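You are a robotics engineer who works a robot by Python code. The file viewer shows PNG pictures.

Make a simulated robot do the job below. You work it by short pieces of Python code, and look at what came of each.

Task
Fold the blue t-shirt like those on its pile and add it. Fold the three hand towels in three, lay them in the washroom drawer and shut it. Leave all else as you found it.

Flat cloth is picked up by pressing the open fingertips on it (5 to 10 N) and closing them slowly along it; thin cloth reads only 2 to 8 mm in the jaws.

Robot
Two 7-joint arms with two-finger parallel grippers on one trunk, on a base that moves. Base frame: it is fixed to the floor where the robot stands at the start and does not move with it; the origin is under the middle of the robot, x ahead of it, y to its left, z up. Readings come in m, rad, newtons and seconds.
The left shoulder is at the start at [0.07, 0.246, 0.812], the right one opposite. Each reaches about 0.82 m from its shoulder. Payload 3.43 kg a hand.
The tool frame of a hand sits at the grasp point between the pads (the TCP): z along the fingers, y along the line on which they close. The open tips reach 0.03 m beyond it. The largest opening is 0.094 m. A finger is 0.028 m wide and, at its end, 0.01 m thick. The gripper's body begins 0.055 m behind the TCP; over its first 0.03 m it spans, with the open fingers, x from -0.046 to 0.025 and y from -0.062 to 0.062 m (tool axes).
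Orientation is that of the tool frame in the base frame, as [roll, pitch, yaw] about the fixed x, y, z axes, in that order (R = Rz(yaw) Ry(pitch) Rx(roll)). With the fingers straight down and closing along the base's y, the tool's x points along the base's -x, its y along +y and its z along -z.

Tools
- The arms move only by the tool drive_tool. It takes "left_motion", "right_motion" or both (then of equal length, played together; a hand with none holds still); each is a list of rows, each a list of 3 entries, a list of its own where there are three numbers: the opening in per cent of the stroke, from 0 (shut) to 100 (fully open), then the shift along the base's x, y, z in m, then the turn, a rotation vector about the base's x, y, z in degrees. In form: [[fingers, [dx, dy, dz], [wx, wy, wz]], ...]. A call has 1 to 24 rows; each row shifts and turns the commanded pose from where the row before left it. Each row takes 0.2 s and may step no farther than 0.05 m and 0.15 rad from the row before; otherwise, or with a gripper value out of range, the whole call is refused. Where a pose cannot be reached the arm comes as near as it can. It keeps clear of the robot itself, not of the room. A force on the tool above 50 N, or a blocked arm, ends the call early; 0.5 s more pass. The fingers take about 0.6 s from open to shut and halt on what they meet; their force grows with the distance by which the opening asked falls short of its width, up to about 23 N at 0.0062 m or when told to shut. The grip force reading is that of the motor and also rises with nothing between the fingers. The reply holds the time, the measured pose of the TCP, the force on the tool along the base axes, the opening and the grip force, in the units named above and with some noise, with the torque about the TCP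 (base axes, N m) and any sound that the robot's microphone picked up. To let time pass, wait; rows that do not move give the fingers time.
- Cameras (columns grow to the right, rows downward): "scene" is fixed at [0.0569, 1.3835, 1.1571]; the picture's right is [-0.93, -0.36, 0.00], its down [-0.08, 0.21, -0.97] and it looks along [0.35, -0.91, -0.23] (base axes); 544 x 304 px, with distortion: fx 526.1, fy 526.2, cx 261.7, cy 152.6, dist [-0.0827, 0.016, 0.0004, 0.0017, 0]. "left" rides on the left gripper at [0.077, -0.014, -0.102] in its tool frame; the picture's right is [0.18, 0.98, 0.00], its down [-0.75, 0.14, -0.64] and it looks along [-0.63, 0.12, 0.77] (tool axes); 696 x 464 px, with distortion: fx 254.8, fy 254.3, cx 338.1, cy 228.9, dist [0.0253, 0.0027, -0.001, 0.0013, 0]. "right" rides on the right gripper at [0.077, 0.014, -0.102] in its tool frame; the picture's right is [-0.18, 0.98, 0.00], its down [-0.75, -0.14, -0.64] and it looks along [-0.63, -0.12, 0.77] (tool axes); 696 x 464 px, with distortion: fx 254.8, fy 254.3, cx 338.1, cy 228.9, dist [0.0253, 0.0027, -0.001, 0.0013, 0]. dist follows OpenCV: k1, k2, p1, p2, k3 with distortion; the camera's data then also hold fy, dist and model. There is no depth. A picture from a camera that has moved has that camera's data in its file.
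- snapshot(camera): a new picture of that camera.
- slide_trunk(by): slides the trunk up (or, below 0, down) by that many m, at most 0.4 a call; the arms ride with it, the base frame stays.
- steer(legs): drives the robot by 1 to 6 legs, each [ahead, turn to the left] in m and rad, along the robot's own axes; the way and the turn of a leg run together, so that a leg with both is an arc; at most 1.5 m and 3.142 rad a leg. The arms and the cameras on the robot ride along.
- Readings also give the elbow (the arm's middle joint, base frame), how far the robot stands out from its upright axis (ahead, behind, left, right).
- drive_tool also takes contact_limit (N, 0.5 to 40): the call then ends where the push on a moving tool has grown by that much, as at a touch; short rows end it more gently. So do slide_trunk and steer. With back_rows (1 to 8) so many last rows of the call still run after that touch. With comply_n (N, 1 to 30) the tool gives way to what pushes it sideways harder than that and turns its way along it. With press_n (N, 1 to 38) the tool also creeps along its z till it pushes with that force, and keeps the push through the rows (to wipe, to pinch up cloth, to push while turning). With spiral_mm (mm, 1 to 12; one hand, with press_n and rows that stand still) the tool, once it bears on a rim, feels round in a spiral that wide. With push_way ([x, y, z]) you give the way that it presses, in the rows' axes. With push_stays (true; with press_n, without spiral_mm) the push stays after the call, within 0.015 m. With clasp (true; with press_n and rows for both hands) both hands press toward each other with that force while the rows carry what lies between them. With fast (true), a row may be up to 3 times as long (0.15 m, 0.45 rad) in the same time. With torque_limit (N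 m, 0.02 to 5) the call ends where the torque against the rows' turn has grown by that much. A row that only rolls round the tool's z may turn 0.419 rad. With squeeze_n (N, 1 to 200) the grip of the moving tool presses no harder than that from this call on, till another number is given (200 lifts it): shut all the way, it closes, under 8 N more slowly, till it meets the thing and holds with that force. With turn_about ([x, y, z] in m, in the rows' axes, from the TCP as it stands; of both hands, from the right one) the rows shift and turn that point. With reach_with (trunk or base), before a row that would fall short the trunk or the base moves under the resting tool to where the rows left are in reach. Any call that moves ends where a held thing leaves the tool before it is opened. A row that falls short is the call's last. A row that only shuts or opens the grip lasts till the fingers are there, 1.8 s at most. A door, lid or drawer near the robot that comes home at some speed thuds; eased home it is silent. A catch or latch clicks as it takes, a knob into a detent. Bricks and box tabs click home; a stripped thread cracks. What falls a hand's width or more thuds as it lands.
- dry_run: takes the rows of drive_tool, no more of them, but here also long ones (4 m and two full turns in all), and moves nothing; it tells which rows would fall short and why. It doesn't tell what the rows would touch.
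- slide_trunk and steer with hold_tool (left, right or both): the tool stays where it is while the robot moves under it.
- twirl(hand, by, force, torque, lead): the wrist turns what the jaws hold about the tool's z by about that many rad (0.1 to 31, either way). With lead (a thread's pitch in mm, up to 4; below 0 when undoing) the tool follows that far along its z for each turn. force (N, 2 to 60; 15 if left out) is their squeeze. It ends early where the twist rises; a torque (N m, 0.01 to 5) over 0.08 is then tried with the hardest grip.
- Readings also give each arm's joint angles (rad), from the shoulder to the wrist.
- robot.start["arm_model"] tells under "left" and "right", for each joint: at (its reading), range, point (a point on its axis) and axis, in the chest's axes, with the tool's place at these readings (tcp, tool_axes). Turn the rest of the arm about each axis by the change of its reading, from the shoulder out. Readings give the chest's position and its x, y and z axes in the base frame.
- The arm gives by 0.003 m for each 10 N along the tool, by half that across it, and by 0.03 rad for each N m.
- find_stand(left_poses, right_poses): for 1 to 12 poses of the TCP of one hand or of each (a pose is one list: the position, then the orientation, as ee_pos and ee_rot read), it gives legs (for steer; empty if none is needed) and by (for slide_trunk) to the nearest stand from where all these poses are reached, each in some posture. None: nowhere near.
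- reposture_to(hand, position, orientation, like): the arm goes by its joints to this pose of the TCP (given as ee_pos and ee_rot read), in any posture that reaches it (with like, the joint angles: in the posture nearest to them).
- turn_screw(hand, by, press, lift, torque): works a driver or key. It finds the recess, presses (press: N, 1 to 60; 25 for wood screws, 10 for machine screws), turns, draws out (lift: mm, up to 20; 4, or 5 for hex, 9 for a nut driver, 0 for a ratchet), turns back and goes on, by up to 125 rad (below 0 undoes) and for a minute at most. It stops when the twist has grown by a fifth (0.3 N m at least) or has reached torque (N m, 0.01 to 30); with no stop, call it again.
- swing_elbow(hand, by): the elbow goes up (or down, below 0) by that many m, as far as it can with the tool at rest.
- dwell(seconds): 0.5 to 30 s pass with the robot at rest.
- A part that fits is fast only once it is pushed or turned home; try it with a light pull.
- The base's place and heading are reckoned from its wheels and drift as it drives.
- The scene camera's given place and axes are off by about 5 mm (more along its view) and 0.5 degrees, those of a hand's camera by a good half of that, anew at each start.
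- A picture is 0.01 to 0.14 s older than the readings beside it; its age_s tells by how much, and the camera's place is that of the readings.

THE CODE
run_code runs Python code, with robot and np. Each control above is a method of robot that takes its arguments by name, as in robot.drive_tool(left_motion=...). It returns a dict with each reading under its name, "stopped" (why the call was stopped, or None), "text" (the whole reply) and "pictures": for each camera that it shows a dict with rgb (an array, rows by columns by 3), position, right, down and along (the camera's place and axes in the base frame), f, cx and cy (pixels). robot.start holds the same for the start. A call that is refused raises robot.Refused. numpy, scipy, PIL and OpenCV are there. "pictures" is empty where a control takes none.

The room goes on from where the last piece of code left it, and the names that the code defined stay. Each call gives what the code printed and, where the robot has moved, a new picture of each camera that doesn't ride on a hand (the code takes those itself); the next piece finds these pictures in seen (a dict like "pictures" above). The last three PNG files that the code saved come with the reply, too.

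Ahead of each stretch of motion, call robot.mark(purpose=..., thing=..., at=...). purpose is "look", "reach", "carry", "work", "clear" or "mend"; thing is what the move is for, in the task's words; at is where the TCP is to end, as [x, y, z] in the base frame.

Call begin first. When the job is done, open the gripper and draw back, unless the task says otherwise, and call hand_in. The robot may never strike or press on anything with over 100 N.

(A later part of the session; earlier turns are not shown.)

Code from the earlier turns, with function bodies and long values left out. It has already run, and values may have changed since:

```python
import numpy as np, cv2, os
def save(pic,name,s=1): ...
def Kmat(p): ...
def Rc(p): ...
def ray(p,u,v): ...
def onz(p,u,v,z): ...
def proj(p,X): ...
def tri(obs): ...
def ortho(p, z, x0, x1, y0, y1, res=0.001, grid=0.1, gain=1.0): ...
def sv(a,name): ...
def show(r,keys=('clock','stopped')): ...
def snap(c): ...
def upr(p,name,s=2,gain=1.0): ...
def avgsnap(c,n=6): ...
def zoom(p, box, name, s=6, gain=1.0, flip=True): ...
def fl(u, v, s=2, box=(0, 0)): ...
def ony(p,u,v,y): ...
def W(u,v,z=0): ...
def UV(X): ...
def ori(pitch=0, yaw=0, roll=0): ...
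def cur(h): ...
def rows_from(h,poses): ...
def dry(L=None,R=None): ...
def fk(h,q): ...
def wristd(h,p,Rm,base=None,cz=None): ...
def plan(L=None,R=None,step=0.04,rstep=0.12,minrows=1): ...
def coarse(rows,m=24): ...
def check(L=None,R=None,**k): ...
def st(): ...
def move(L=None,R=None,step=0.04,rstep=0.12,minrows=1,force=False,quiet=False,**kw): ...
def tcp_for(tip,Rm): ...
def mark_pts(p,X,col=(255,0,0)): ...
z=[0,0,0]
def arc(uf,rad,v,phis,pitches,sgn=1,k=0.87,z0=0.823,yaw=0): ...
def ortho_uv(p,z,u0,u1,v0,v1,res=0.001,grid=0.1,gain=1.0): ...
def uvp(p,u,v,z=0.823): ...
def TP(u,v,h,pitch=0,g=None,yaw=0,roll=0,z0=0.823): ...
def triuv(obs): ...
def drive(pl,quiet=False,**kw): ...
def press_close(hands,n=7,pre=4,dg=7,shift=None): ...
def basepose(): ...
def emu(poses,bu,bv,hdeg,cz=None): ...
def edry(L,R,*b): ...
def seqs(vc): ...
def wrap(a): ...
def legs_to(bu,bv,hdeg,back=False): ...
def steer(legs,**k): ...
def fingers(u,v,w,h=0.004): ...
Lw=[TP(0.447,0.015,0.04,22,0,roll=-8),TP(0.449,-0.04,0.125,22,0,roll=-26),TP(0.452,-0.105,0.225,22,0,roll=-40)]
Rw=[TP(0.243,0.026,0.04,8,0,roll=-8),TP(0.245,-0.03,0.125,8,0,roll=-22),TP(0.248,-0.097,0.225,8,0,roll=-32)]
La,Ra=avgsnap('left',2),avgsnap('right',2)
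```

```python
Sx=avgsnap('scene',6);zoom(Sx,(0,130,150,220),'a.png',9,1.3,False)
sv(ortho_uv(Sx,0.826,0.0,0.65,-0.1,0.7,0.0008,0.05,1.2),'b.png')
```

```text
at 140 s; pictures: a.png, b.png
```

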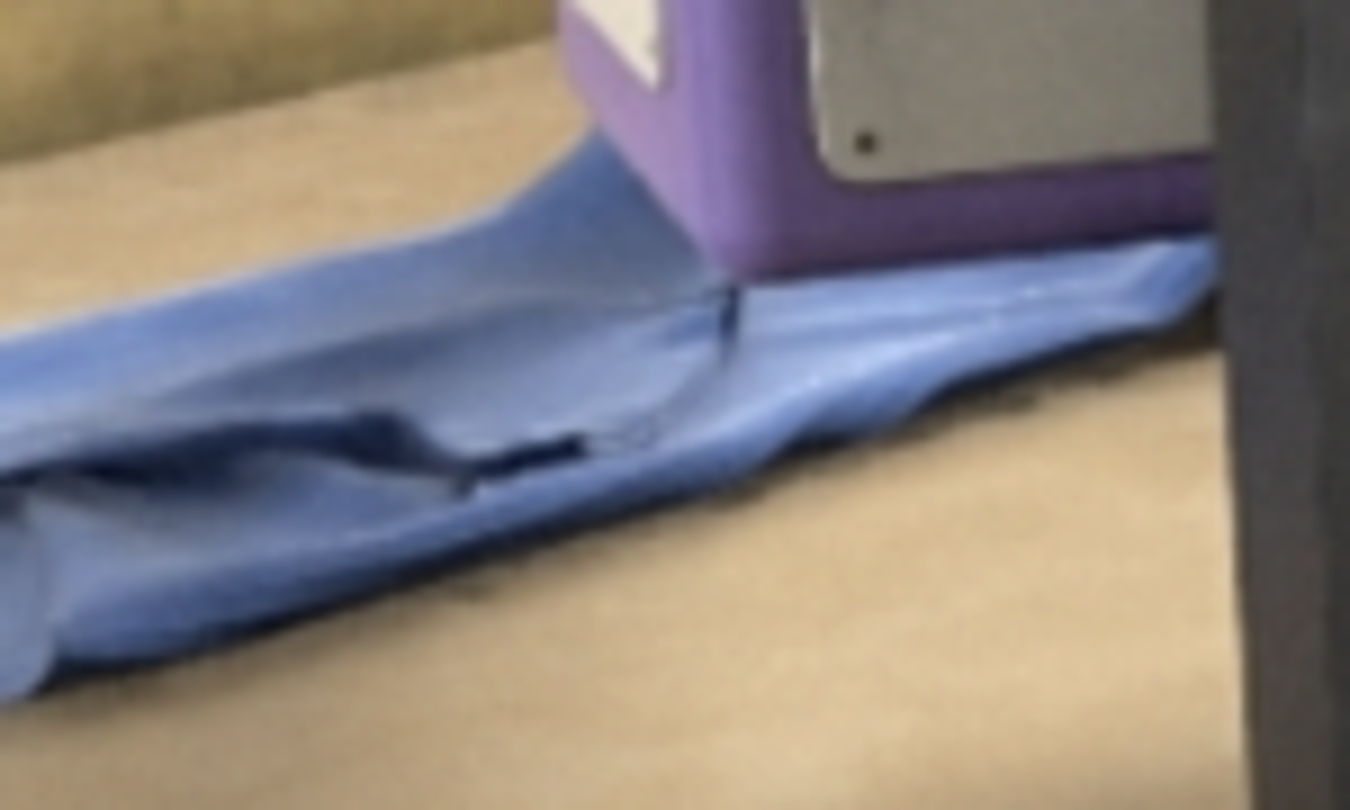

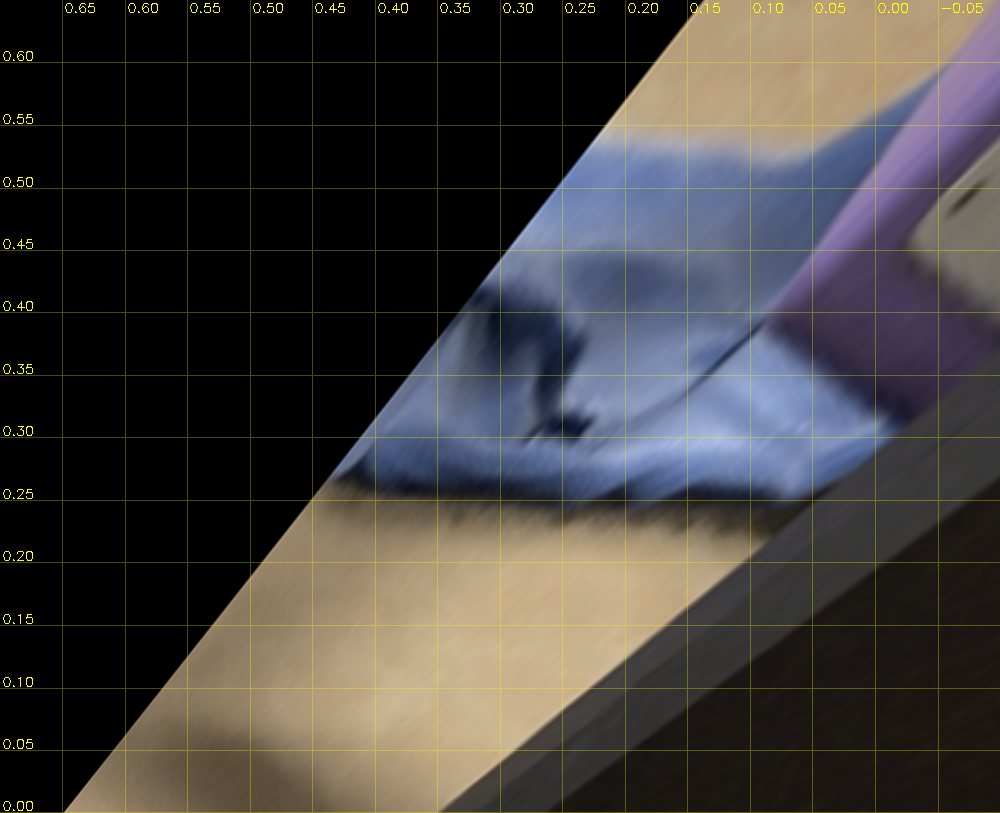

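```python
def seq2(vt,rl,pl=15,pr=8):
    L=[TP(0.465,0.095,0.265,22,roll=-25),TP(0.47,0.23,0.14,pl,roll=rl),TP(0.472,vt,0.04,pl,roll=rl),TP(0.472,vt+0.06,0.05,pl,roll=rl*0.6),TP(0.472,vt+0.03,0.012,pl),TP(0.47,0.25,0.2,pl,roll=-15),TP(0.47,0.1,0.35,pl,roll=-25)]
    R=[TP(0.262,0.10,0.265,8,roll=-25),TP(0.268,0.23,0.14,pr,roll=rl),TP(0.272,vt,0.04,pr,roll=rl),TP(0.272,vt+0.06,0.05,pr,roll=rl*0.6),TP(0.272,vt+0.03,0.012,pr),TP(0.27,0.25,0.2,pr,roll=-15),TP(0.27,0.1,0.35,pr,roll=-25)]
    return L,R
for hh in (-35.6,-28,-22,-16,-8):
  for rl in (-15,-35):
    t=edry(*seq2(0.36,rl),-0.122,0.381,hh)
    print((hh,rl),t[:260].replace('\n',' | ').replace('hand would fall short','').replace('; another posture of the arm reaches the last pose',''))
```

```text
(-35.6, -15) right : row 3, 4, 5 (row 3: joint 2 at its end; short by 0.019 m and 0.0 rad)
(-35.6, -35) right : row 3, 4, 5 (row 3: the arm would meet the robot's body; short by 0.108 m and 0.0 rad)
(-28, -15) right : row 4 (row 4: the arm would meet the robot's body; short by 0.011 m and 0.017 rad)
(-28, -35) right : row 3, 4, 5 (row 3: the arm would meet the robot's body; short by 0.053 m and 0.0 rad)
(-22, -15) every row is in reach
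(-22, -35) right : row 3, 4 (row 3: the arm would meet the robot's body; short by 0.014 m and 0.0 rad)
(-16, -15) every row is in reach
(-16, -35) every row is in reach
(-8, -15) left : row 7 (row 7: the arm would meet the robot's body; short by 0.047 m and 0.035 rad; no clear posture reaches the last pose from here; it does with the base 0.3 m ahead and 0.0 to the left)
(-8, -35) left : row 7 (row 7: the arm would meet the robot's body; short by 0.047 m and 0.035 rad; no clear posture reaches the last pose from here; it does with the base 0.3 m ahead and 0.0 to the left)
at 140 s; pictures: scene
```

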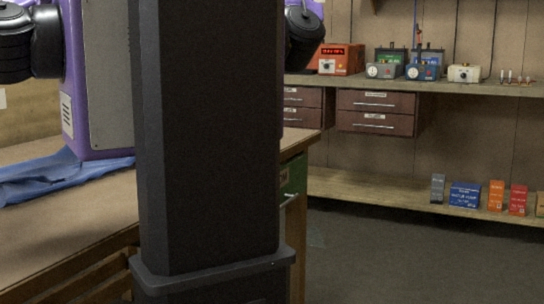

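```python
r=move([TP(0.46,0.0,0.255,22,roll=-33),TP(0.468,0.10,0.262,22,roll=-25)],[TP(0.256,0.006,0.255,8,roll=-28),TP(0.264,0.104,0.262,8,roll=-25)],step=0.035,quiet=True)
r=steer([[0,np.radians(19)]],hold_tool='both')
r=move([TP(0.473,0.18,0.185,19,roll=-28),TP(0.476,0.26,0.11,17,roll=-32)],[TP(0.269,0.183,0.185,8,roll=-28),TP(0.272,0.262,0.11,8,roll=-32)],step=0.03)
La,Ra=avgsnap('left',2),avgsnap('right',2)
upr(La,'a.png',2,1.3);upr(Ra,'b.png');Sx=avgsnap('scene',4);zoom(Sx,(0,70,200,220),'c.png',6,1.3,False)
```

```text
t 146.4 stopped None
  left uv [0.455  0.1082 1.1102] z-axis [ 0.34 -0.43 -0.84] F [-0.2 -0.4 -2.6] w 0.008 gf 10.5 elb [0.22 0.48 1.31] q [ 2.28 -0.1   0.83  1.09 -0.44 -0.94  1.31]
  right uv [0.2578 0.1146 1.1112] z-axis [ 0.12 -0.42 -0.9 ] F [-0.2  0.7 -1.6] w 0.0027 gf 22.4 elb [-0.02 -0.    1.38] q [ 2.68  0.39  0.86  1.98 -0.54 -1.71  1.39]
  base uv [-0.122  0.381] h -16.8 cz 1.1404
t 149.4 stopped None
  left uv [0.4693 0.2766 0.9578] z-axis [ 0.24 -0.53 -0.81] F [-0.2 -1.4 -2.6] w 0.008 gf 11.7 elb [0.27 0.62 1.29] q [ 2.22  0.39  0.62  1.69 -0.71 -0.4   1.01]
  right uv [0.2687 0.278  0.9579] z-axis [ 0.12 -0.53 -0.84] F [-0.4  0.4 -1.7] w 0.0027 gf 22.4 elb [0.1  0.16 1.32] q [ 2.35 -0.26  0.94  1.72 -0.59 -1.57  1.75]
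  base uv [-0.122  0.381] h -16.8 cz 1.1405
at 150 s; pictures: scene, a.png, b.png, c.png
```

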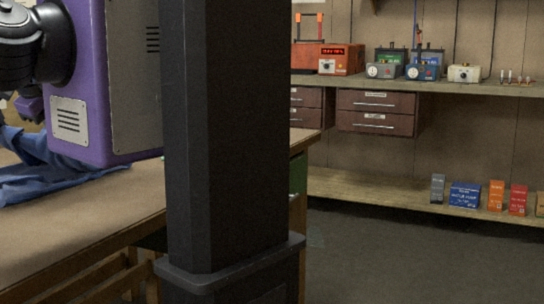

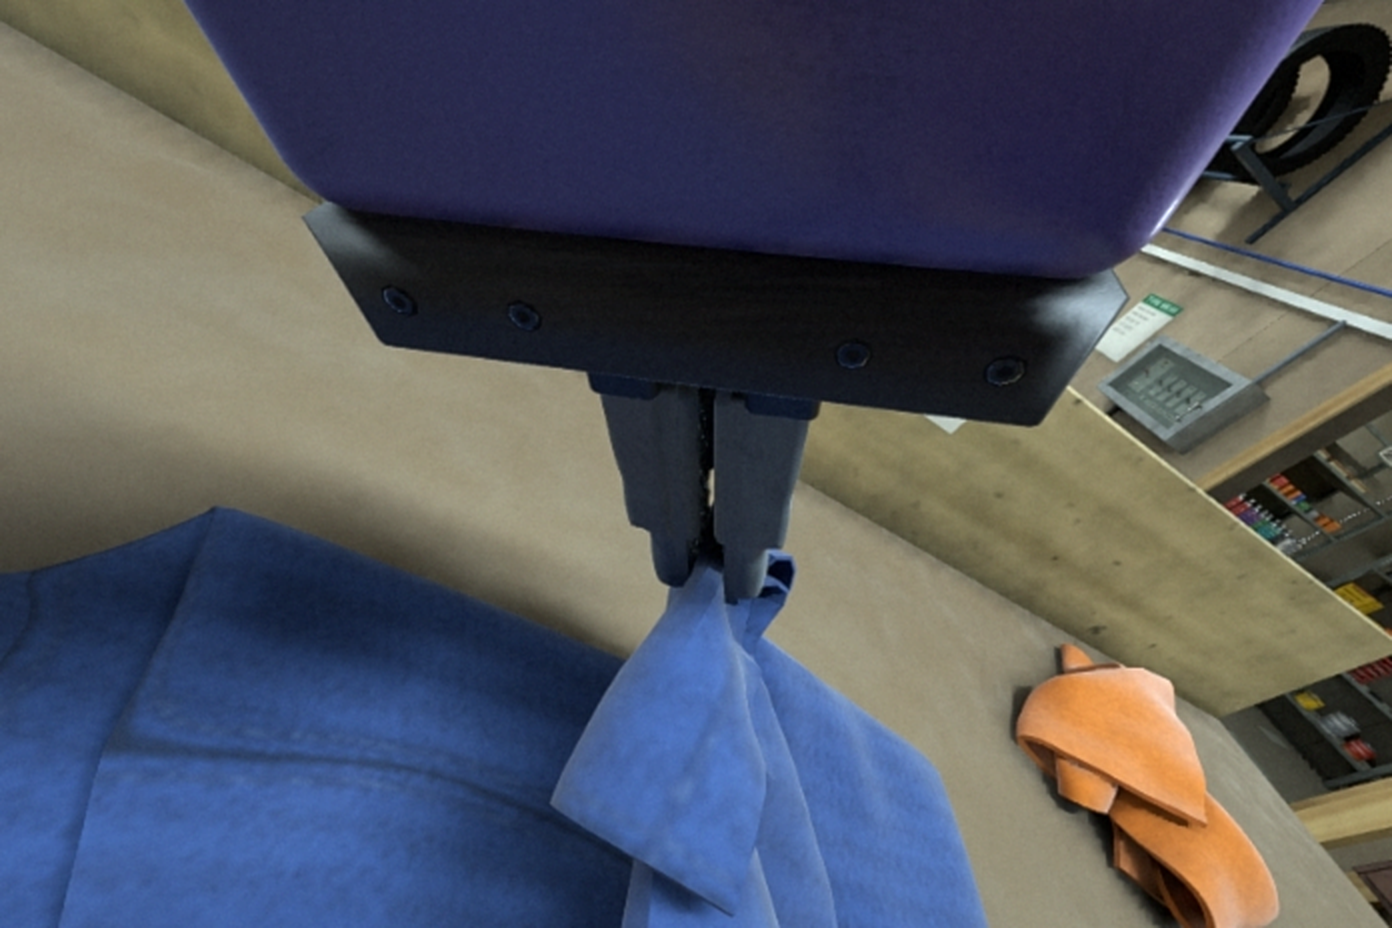

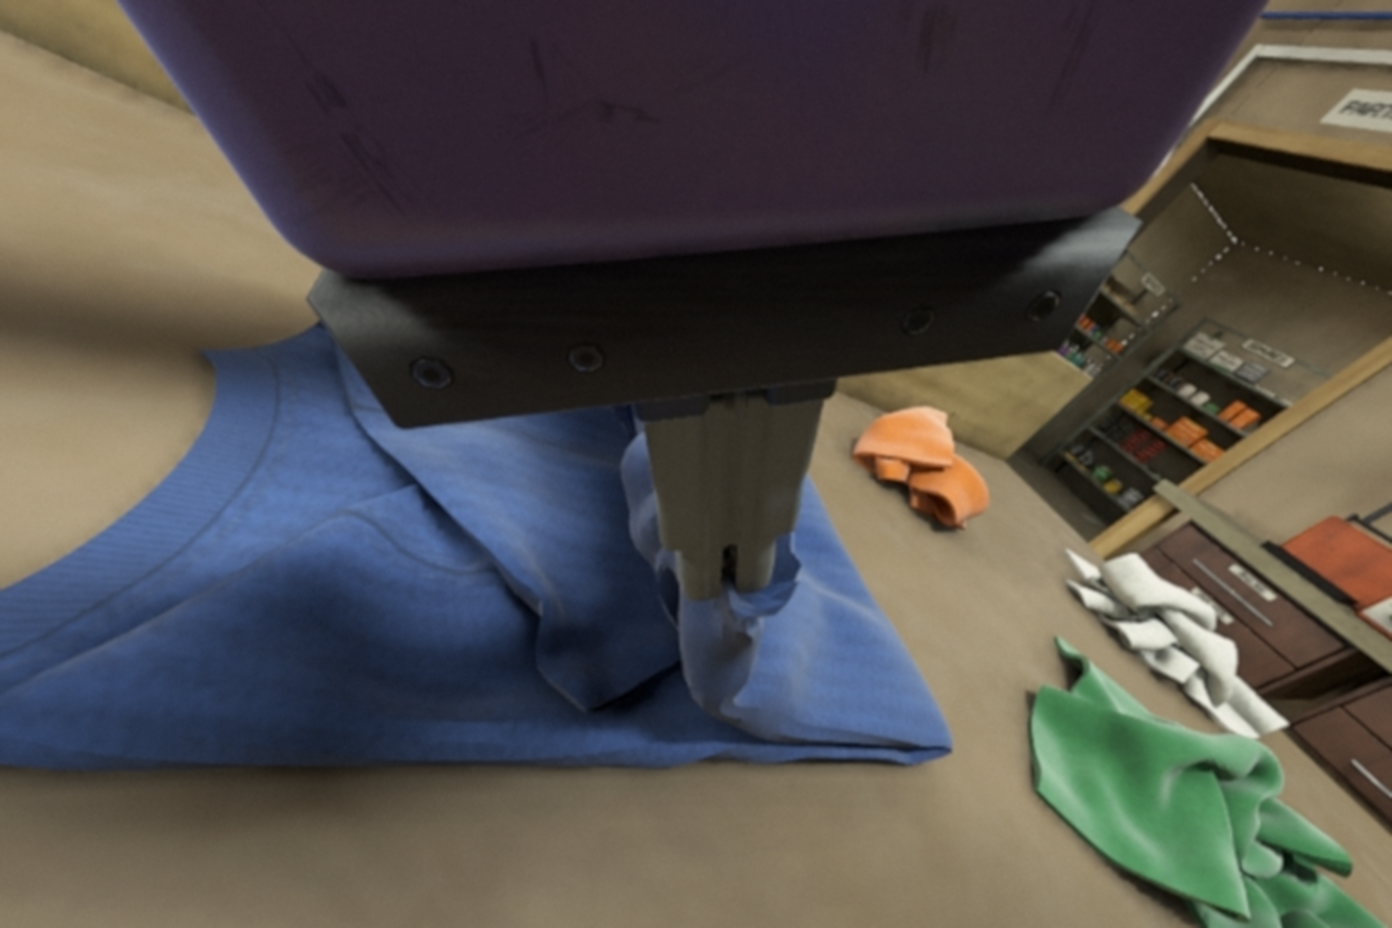

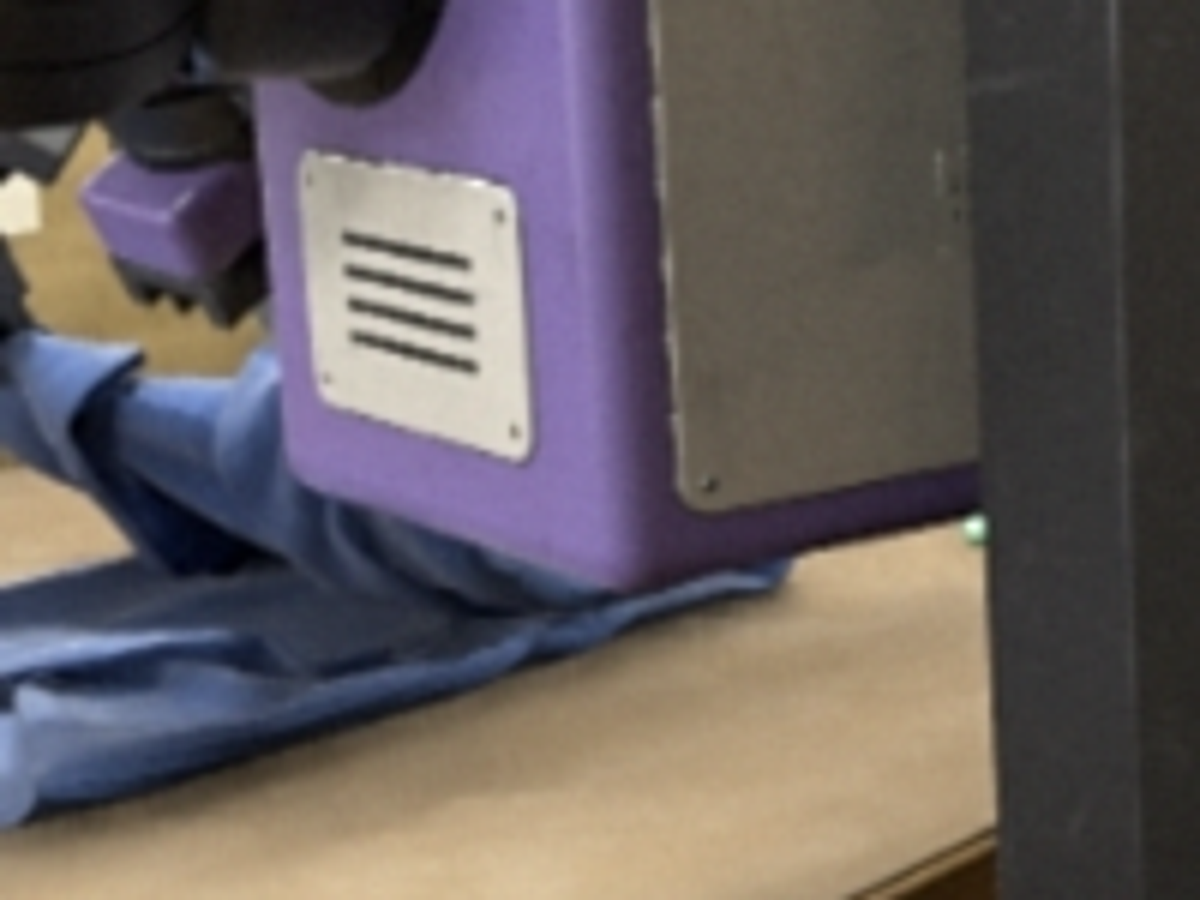

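```python
print('far shoulder',uvp(La,217,507,0.826),'fold far',uvp(La,935,768,0.83),'far edge',uvp(La,600,648,0.826))
print('neck far',uvp(Ra,202,351,0.822),'fold near',uvp(Ra,950,748,0.828),'near edge',uvp(Ra,10,765,0.824),uvp(Ra,500,765,0.824))
```

```text
far shoulder [0.505 0.402] fold far [0.51 0.04] far edge [0.506 0.252]
neck far [0.455 0.432] fold near [0.25  0.044] near edge [0.27  0.403] [0.259 0.292]
at 150 s; pictures: none, as the robot has not moved
```

```python
sv(ortho_uv(Ra,0.83,0.15,0.6,-0.15,0.55,0.0006,0.05,1.3),'a.png');sv(ortho_uv(La,0.83,0.3,0.7,-0.2,0.5,0.0006,0.05,1.5),'b.png')
print(UV(Ra['position']),UV(La['position']))
print(triuv([(Ra,*fl(858,452)),(La,*fl(1018,735))]))
```

```text
[0.18121886 0.34442886 1.0234    ] [0.36691427 0.31781844 1.0258    ]
(array([ 0.5715, -0.0905,  0.8234]), [0.0039, 0.0039])
at 150 s; pictures: a.png, b.png
```

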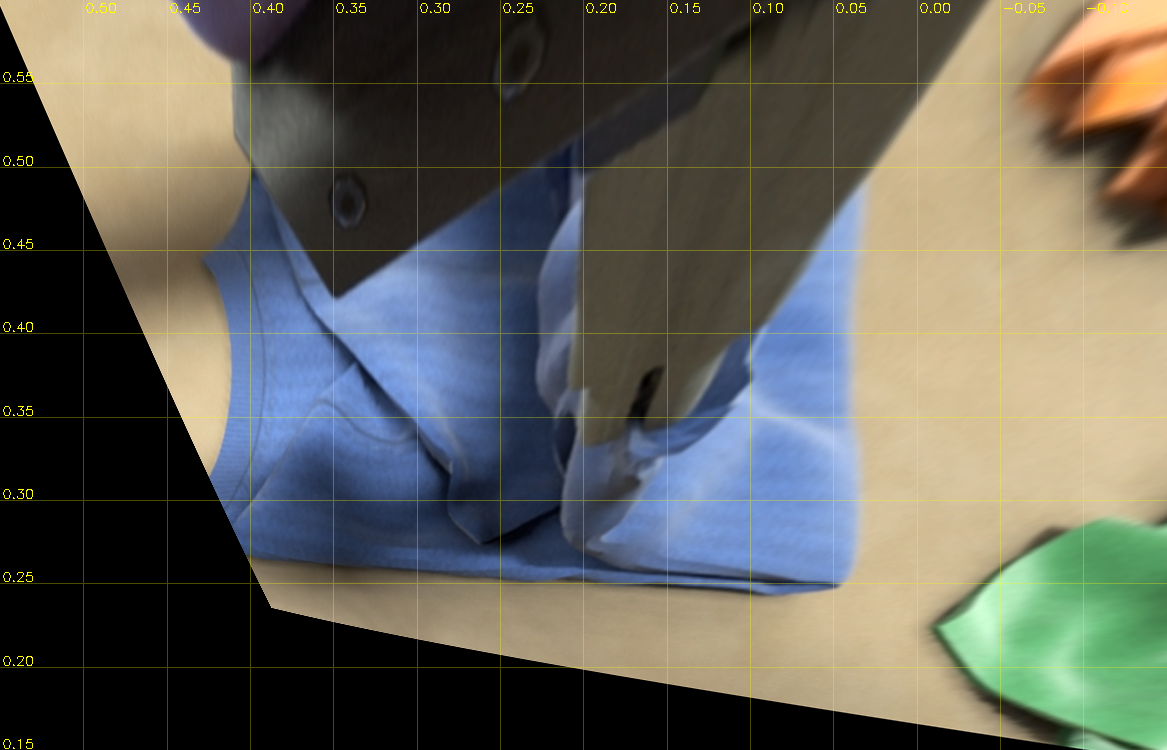

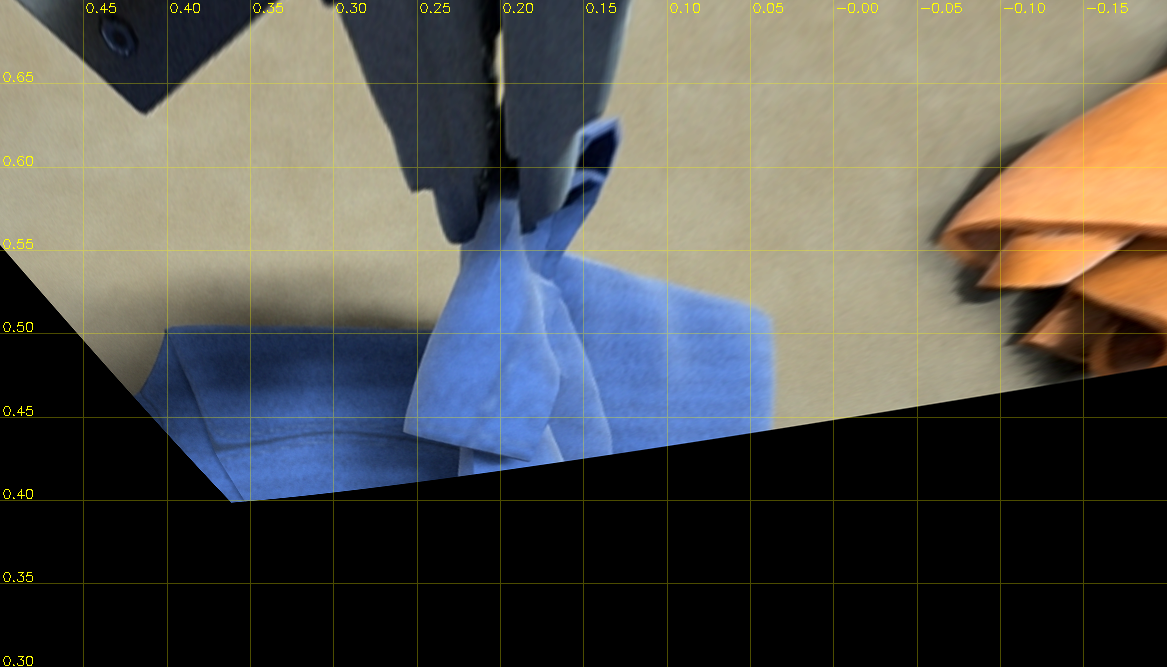

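```python
r=move([TP(0.484,0.30,0.09,17,roll=-35),TP(0.49,0.34,0.05,17,roll=-38)],[TP(0.28,0.303,0.09,8,roll=-35),TP(0.286,0.345,0.05,8,roll=-38)],step=0.02)
La,Ra=avgsnap('left',2),avgsnap('right',2)
upr(La,'a.png',2,1.3);upr(Ra,'b.png');Sx=avgsnap('scene',4);zoom(Sx,(0,100,200,220),'c.png',6,1.3,False)
```

```text
t 153.2 stopped None
  left uv [0.4822 0.3578 0.8954] z-axis [ 0.23 -0.62 -0.75] F [ 0.1 -0.8 -2.4] w 0.008 gf 11.8 elb [0.27 0.7  1.22] q [ 2.04  0.74  0.66  1.74 -0.81 -0.31  0.69]
  right uv [0.283  0.3632 0.8966] z-axis [ 0.11 -0.61 -0.78] F [-0.9  0.1 -1.9] w 0.0027 gf 22.9 elb [0.16 0.18 1.16] q [ 1.68 -0.4   1.2   1.28 -0.76 -2.3   2.24]
  base uv [-0.122  0.381] h -16.8 cz 1.1406
at 153 s; pictures: scene, a.png, b.png, c.png
```

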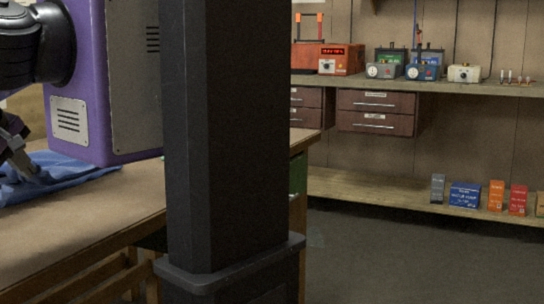

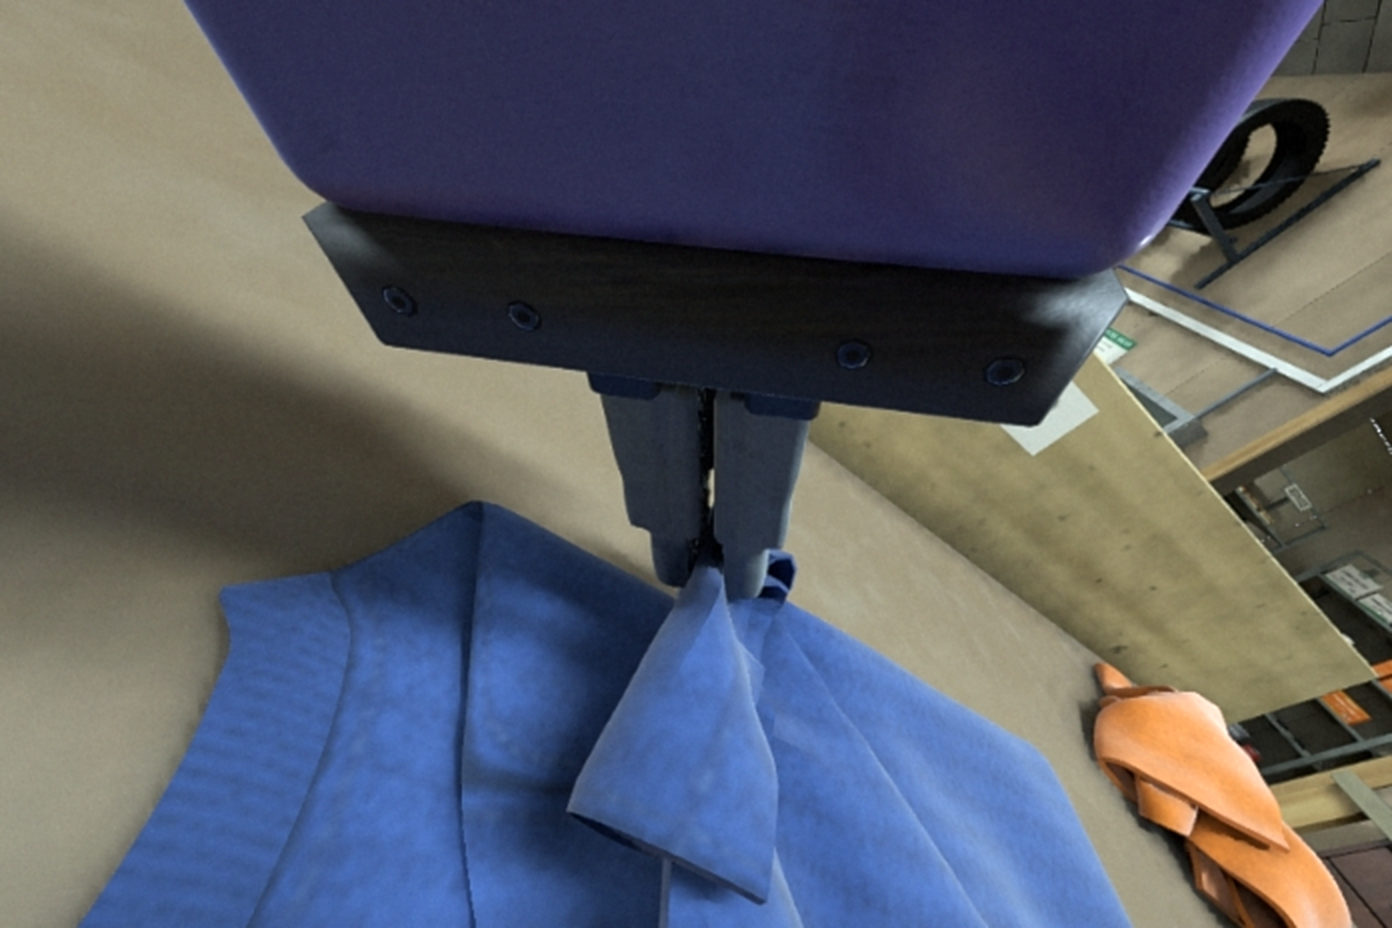

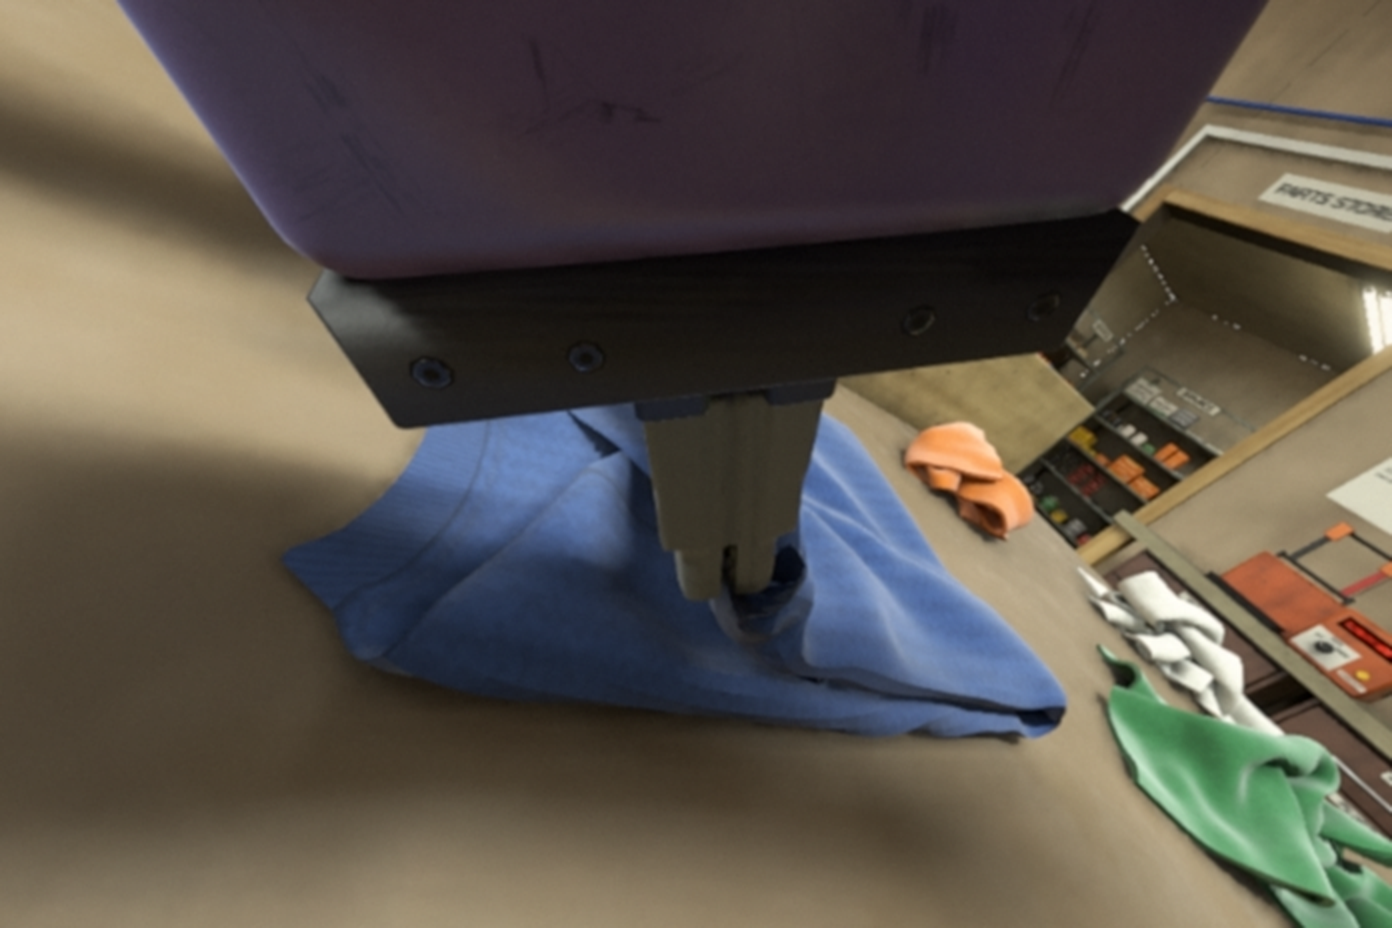

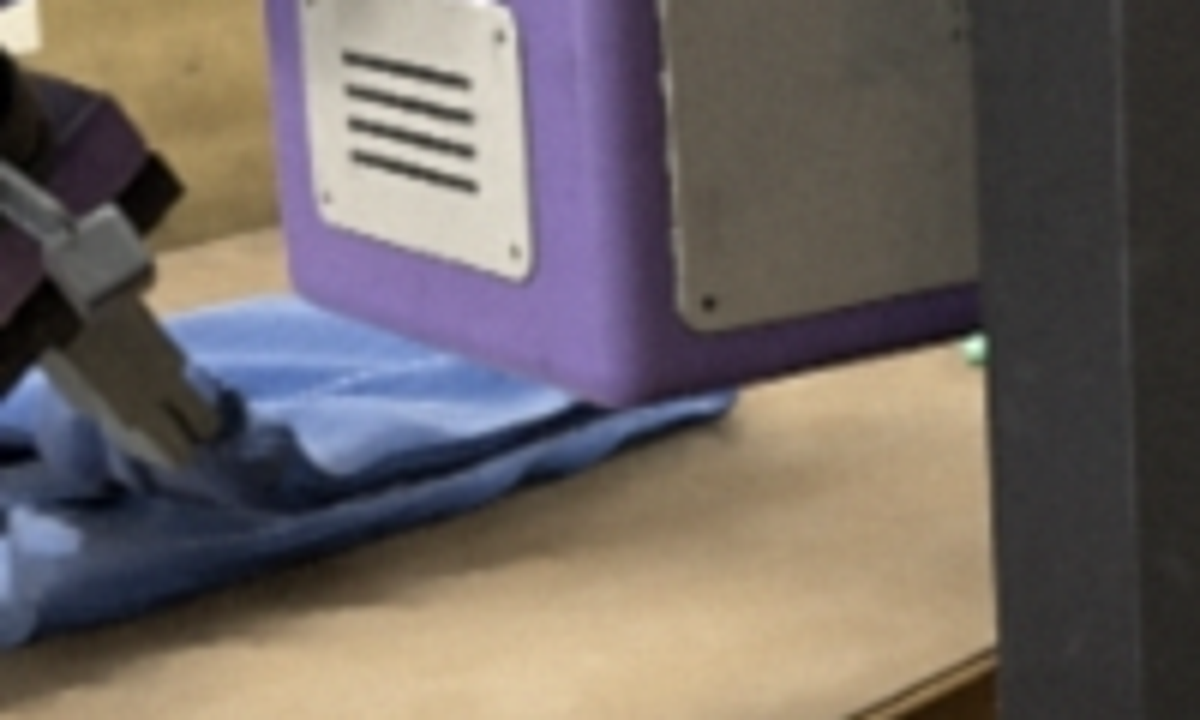

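```python
print('fold near',uvp(Ra,1035,738,0.821),uvp(Ra,1066,705,0.835),'fold far',uvp(La,1045,757,0.84),uvp(La,1045,757,0.85),'neck near',uvp(Ra,282,557,0.822),'shoulder near',uvp(Ra,360,660,0.824))
print('neck far',uvp(La,219,592,0.822),'shoulder far',uvp(La,478,501,0.826),'flap corner',triuv([(La,*fl(568,811)),(Sx,70/6,100+430/6)]))
```

```text
fold near [0.253 0.078] [0.267 0.037] fold far [0.519 0.07 ] [0.507 0.098] neck near [0.301 0.441] shoulder near [0.274 0.42 ]
neck far [0.456 0.435] shoulder far [0.509 0.399] flap corner (array([0.4086, 0.3292, 0.8463]), [0.0302, 0.0302])
at 153 s; pictures: none, as the robot has not moved
```

```python
r=move([TP(0.491,0.365,0.048,17,roll=-36)],[TP(0.287,0.372,0.048,8,roll=-29)],step=0.012,quiet=True)
r=drive({'left':[[20,z,z]]*2,'right':[[15,z,z]]*2},quiet=True)
r=move([TP(0.491,0.40,0.042,17,22,roll=-24),TP(0.488,0.42,0.075,12,50,roll=-8)],[TP(0.287,0.405,0.042,8,17,roll=-18),TP(0.29,0.425,0.075,8,50,roll=-3)],step=0.015)
La,Ra=avgsnap('left',2),avgsnap('right',2)
upr(La,'a.png',2,1.3);upr(Ra,'b.png');Sx=avgsnap('scene',4);zoom(Sx,(0,100,200,220),'c.png',6,1.3,False)
```

```text
t 157.5 stopped None
  left uv [0.4811 0.4246 0.928 ] z-axis [ 0.21 -0.14 -0.97] F [-0.4 -0.3 -1.6] w 0.0467 gf 0.1 elb [0.25 0.64 1.31] q [ 2.36  0.43  0.38  1.74 -0.71 -0.73  1.12]
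  right uv [0.2854 0.4265 0.9273] z-axis [ 0.14 -0.05 -0.99] F [ 0.4  0.6 -0.8] w 0.0471 gf 0.0 elb [0.16 0.11 1.12] q [ 1.51 -0.16  1.55  1.5  -1.16 -1.92  2.  ]
  base uv [-0.122  0.381] h -16.8 cz 1.1414
at 157 s; pictures: scene, a.png, b.png, c.png
```

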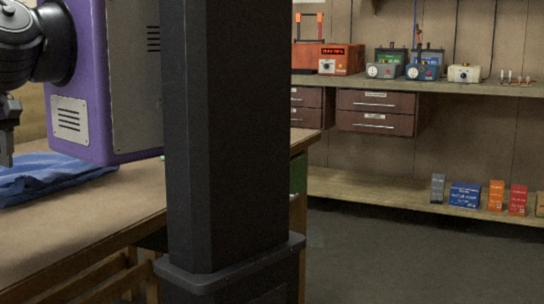

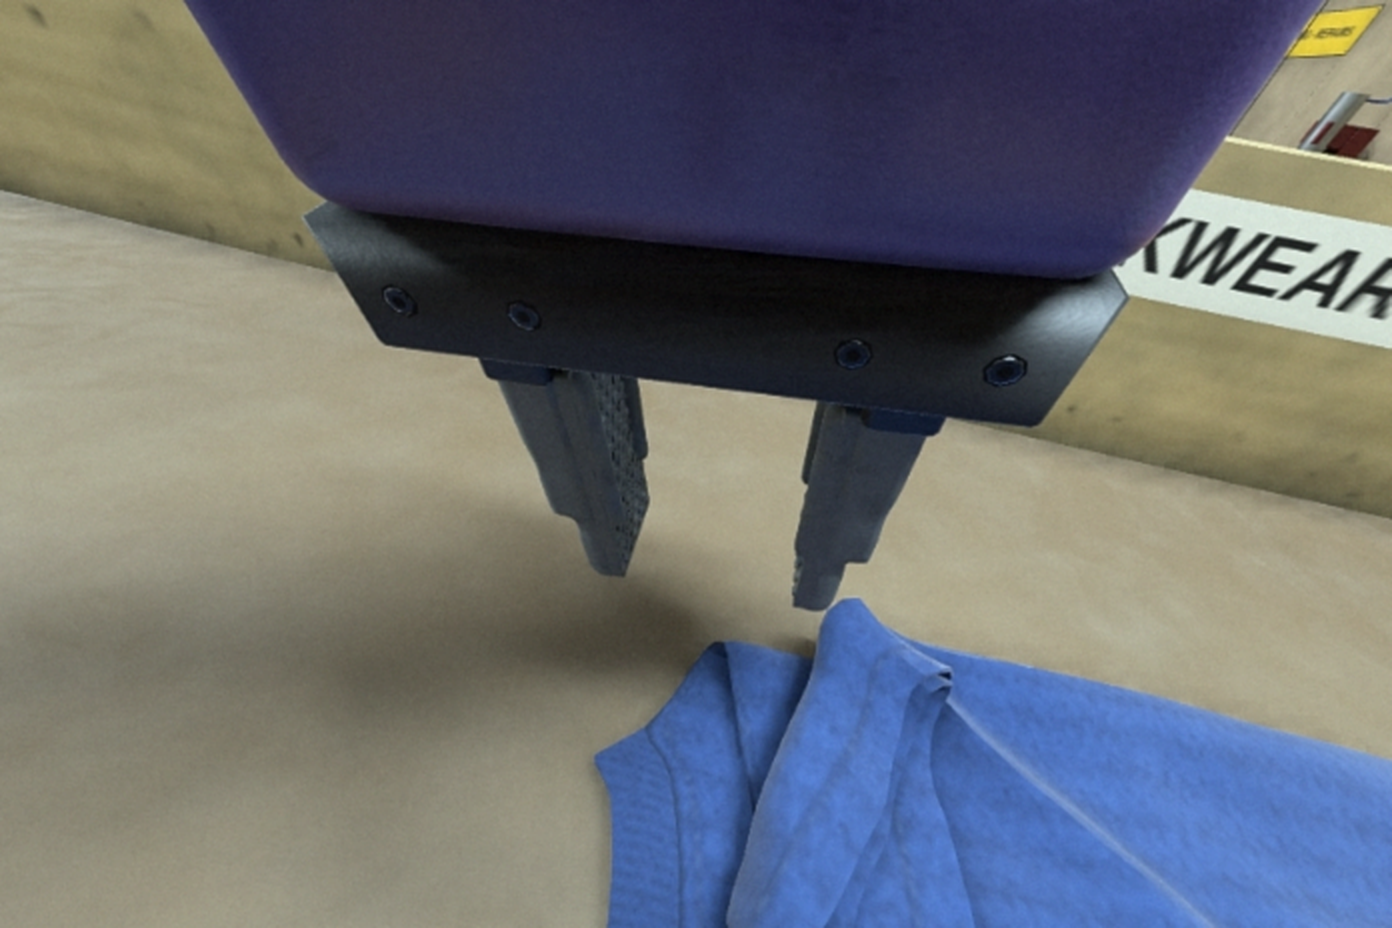

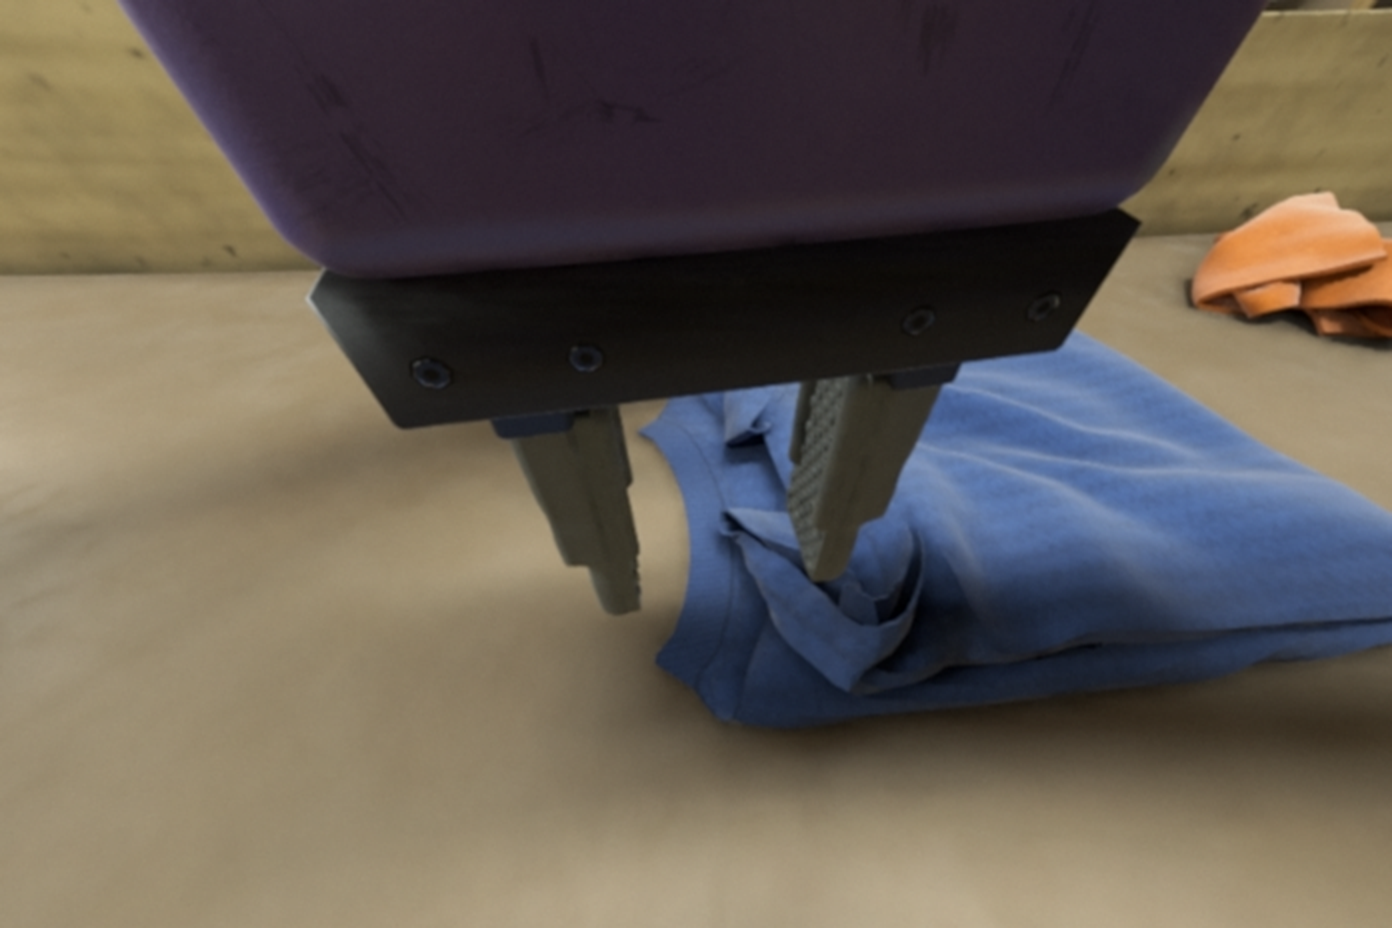

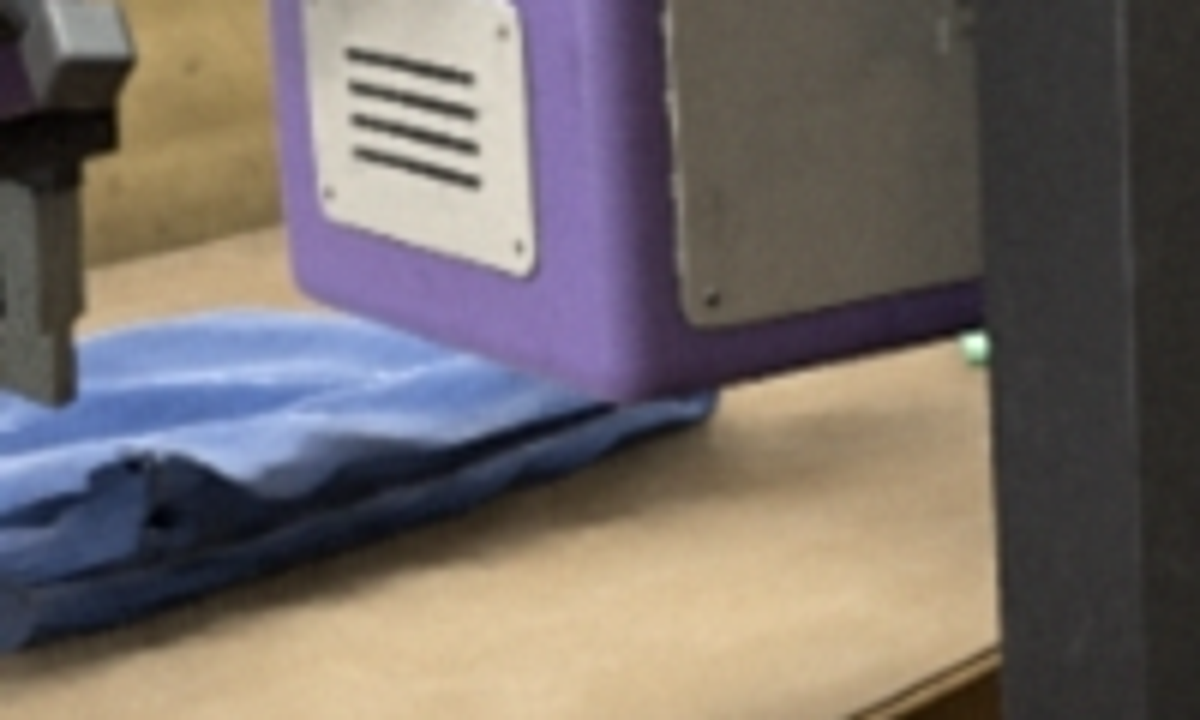

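```python
for zz in (0.85,0.865,0.88):
    print(zz,'far tip',uvp(La,950,680,zz),'far apex',uvp(La,845,600,zz),'near tip',uvp(Ra,920,560,zz),uvp(Ra,880,625,zz),'near corner',uvp(Ra,850,690,zz),'flap corner',uvp(Ra,722,515,zz))
def sc(u,v,s,box): return (u+0.5)/s-0.5+box[0],(v+0.5)/s-0.5+box[1]
print('near hem corner top',triuv([(Ra,*fl(905,615)),(Sx,*sc(150,455,6,(0,100)))]))
print('scene check, shoulder',UV(onz(Sx,*sc(30,640,6,(0,100)),0.821)))
```

```text
0.85 far tip [0.496 0.324] far apex [0.521 0.362] near tip [0.307 0.335] [0.282 0.364] near corner [0.262 0.384] flap corner [0.345 0.41 ]
0.865 far tip [0.486 0.333] far apex [0.508 0.368] near tip [0.297 0.345] [0.274 0.371] near corner [0.256 0.39 ] flap corner [0.332 0.413]
0.88 far tip [0.475 0.342] far apex [0.496 0.373] near tip [0.287 0.355] [0.266 0.379] near corner [0.249 0.395] flap corner [0.318 0.416]
near hem corner top (array([0.2727, 0.3664, 0.8726]), [0.0008, 0.0008])
scene check, shoulder [0.28036482 0.41690944 0.821     ]
at 157 s; pictures: none, as the robot has not moved
```

```python
r=move([TP(0.478,0.34,0.075,14,10),TP(0.478,0.30,0.055,14,8),TP(0.478,0.308,0.034,14,8),TP(0.478,0.355,0.029,14,8),TP(0.478,0.402,0.019,14,8),TP(0.478,0.412,0.05,14,20),TP(0.475,0.385,0.075,14,62)],
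       [TP(0.298,0.345,0.075,8,10),TP(0.298,0.305,0.055,8,8),TP(0.298,0.313,0.036,8,8),TP(0.298,0.365,0.031,8,8),TP(0.298,0.412,0.021,8,8),TP(0.298,0.422,0.05,8,20),TP(0.302,0.395,0.075,8,62)],step=[0.035,0.025,0.02,0.016,0.016,0.025,0.025])
La,Ra=avgsnap('left',2),avgsnap('right',2)
upr(La,'a.png',2,1.3);upr(Ra,'b.png');Sx=avgsnap('scene',4);zoom(Sx,(0,100,200,220),'c.png',6,1.3,False)
```

```text
t 161.0 stopped None
  left uv [0.4678 0.3841 0.9272] z-axis [ 0.24  0.01 -0.97] F [-0.1  0.2 -1.2] w 0.0581 gf 0.2 elb [0.24 0.57 1.32] q [ 2.36  0.18  0.38  1.7  -0.66 -0.78  1.29]
  right uv [0.2976 0.3951 0.9281] z-axis [ 0.13 -0.   -0.99] F [ 0.   0.  -0.2] w 0.0585 gf 0.0 elb [0.16 0.08 1.11] q [ 1.46 -0.04  1.6   1.57 -1.2  -1.91  1.94]
  base uv [-0.122  0.381] h -16.8 cz 1.1413
at 161 s; pictures: scene, a.png, b.png, c.png
```

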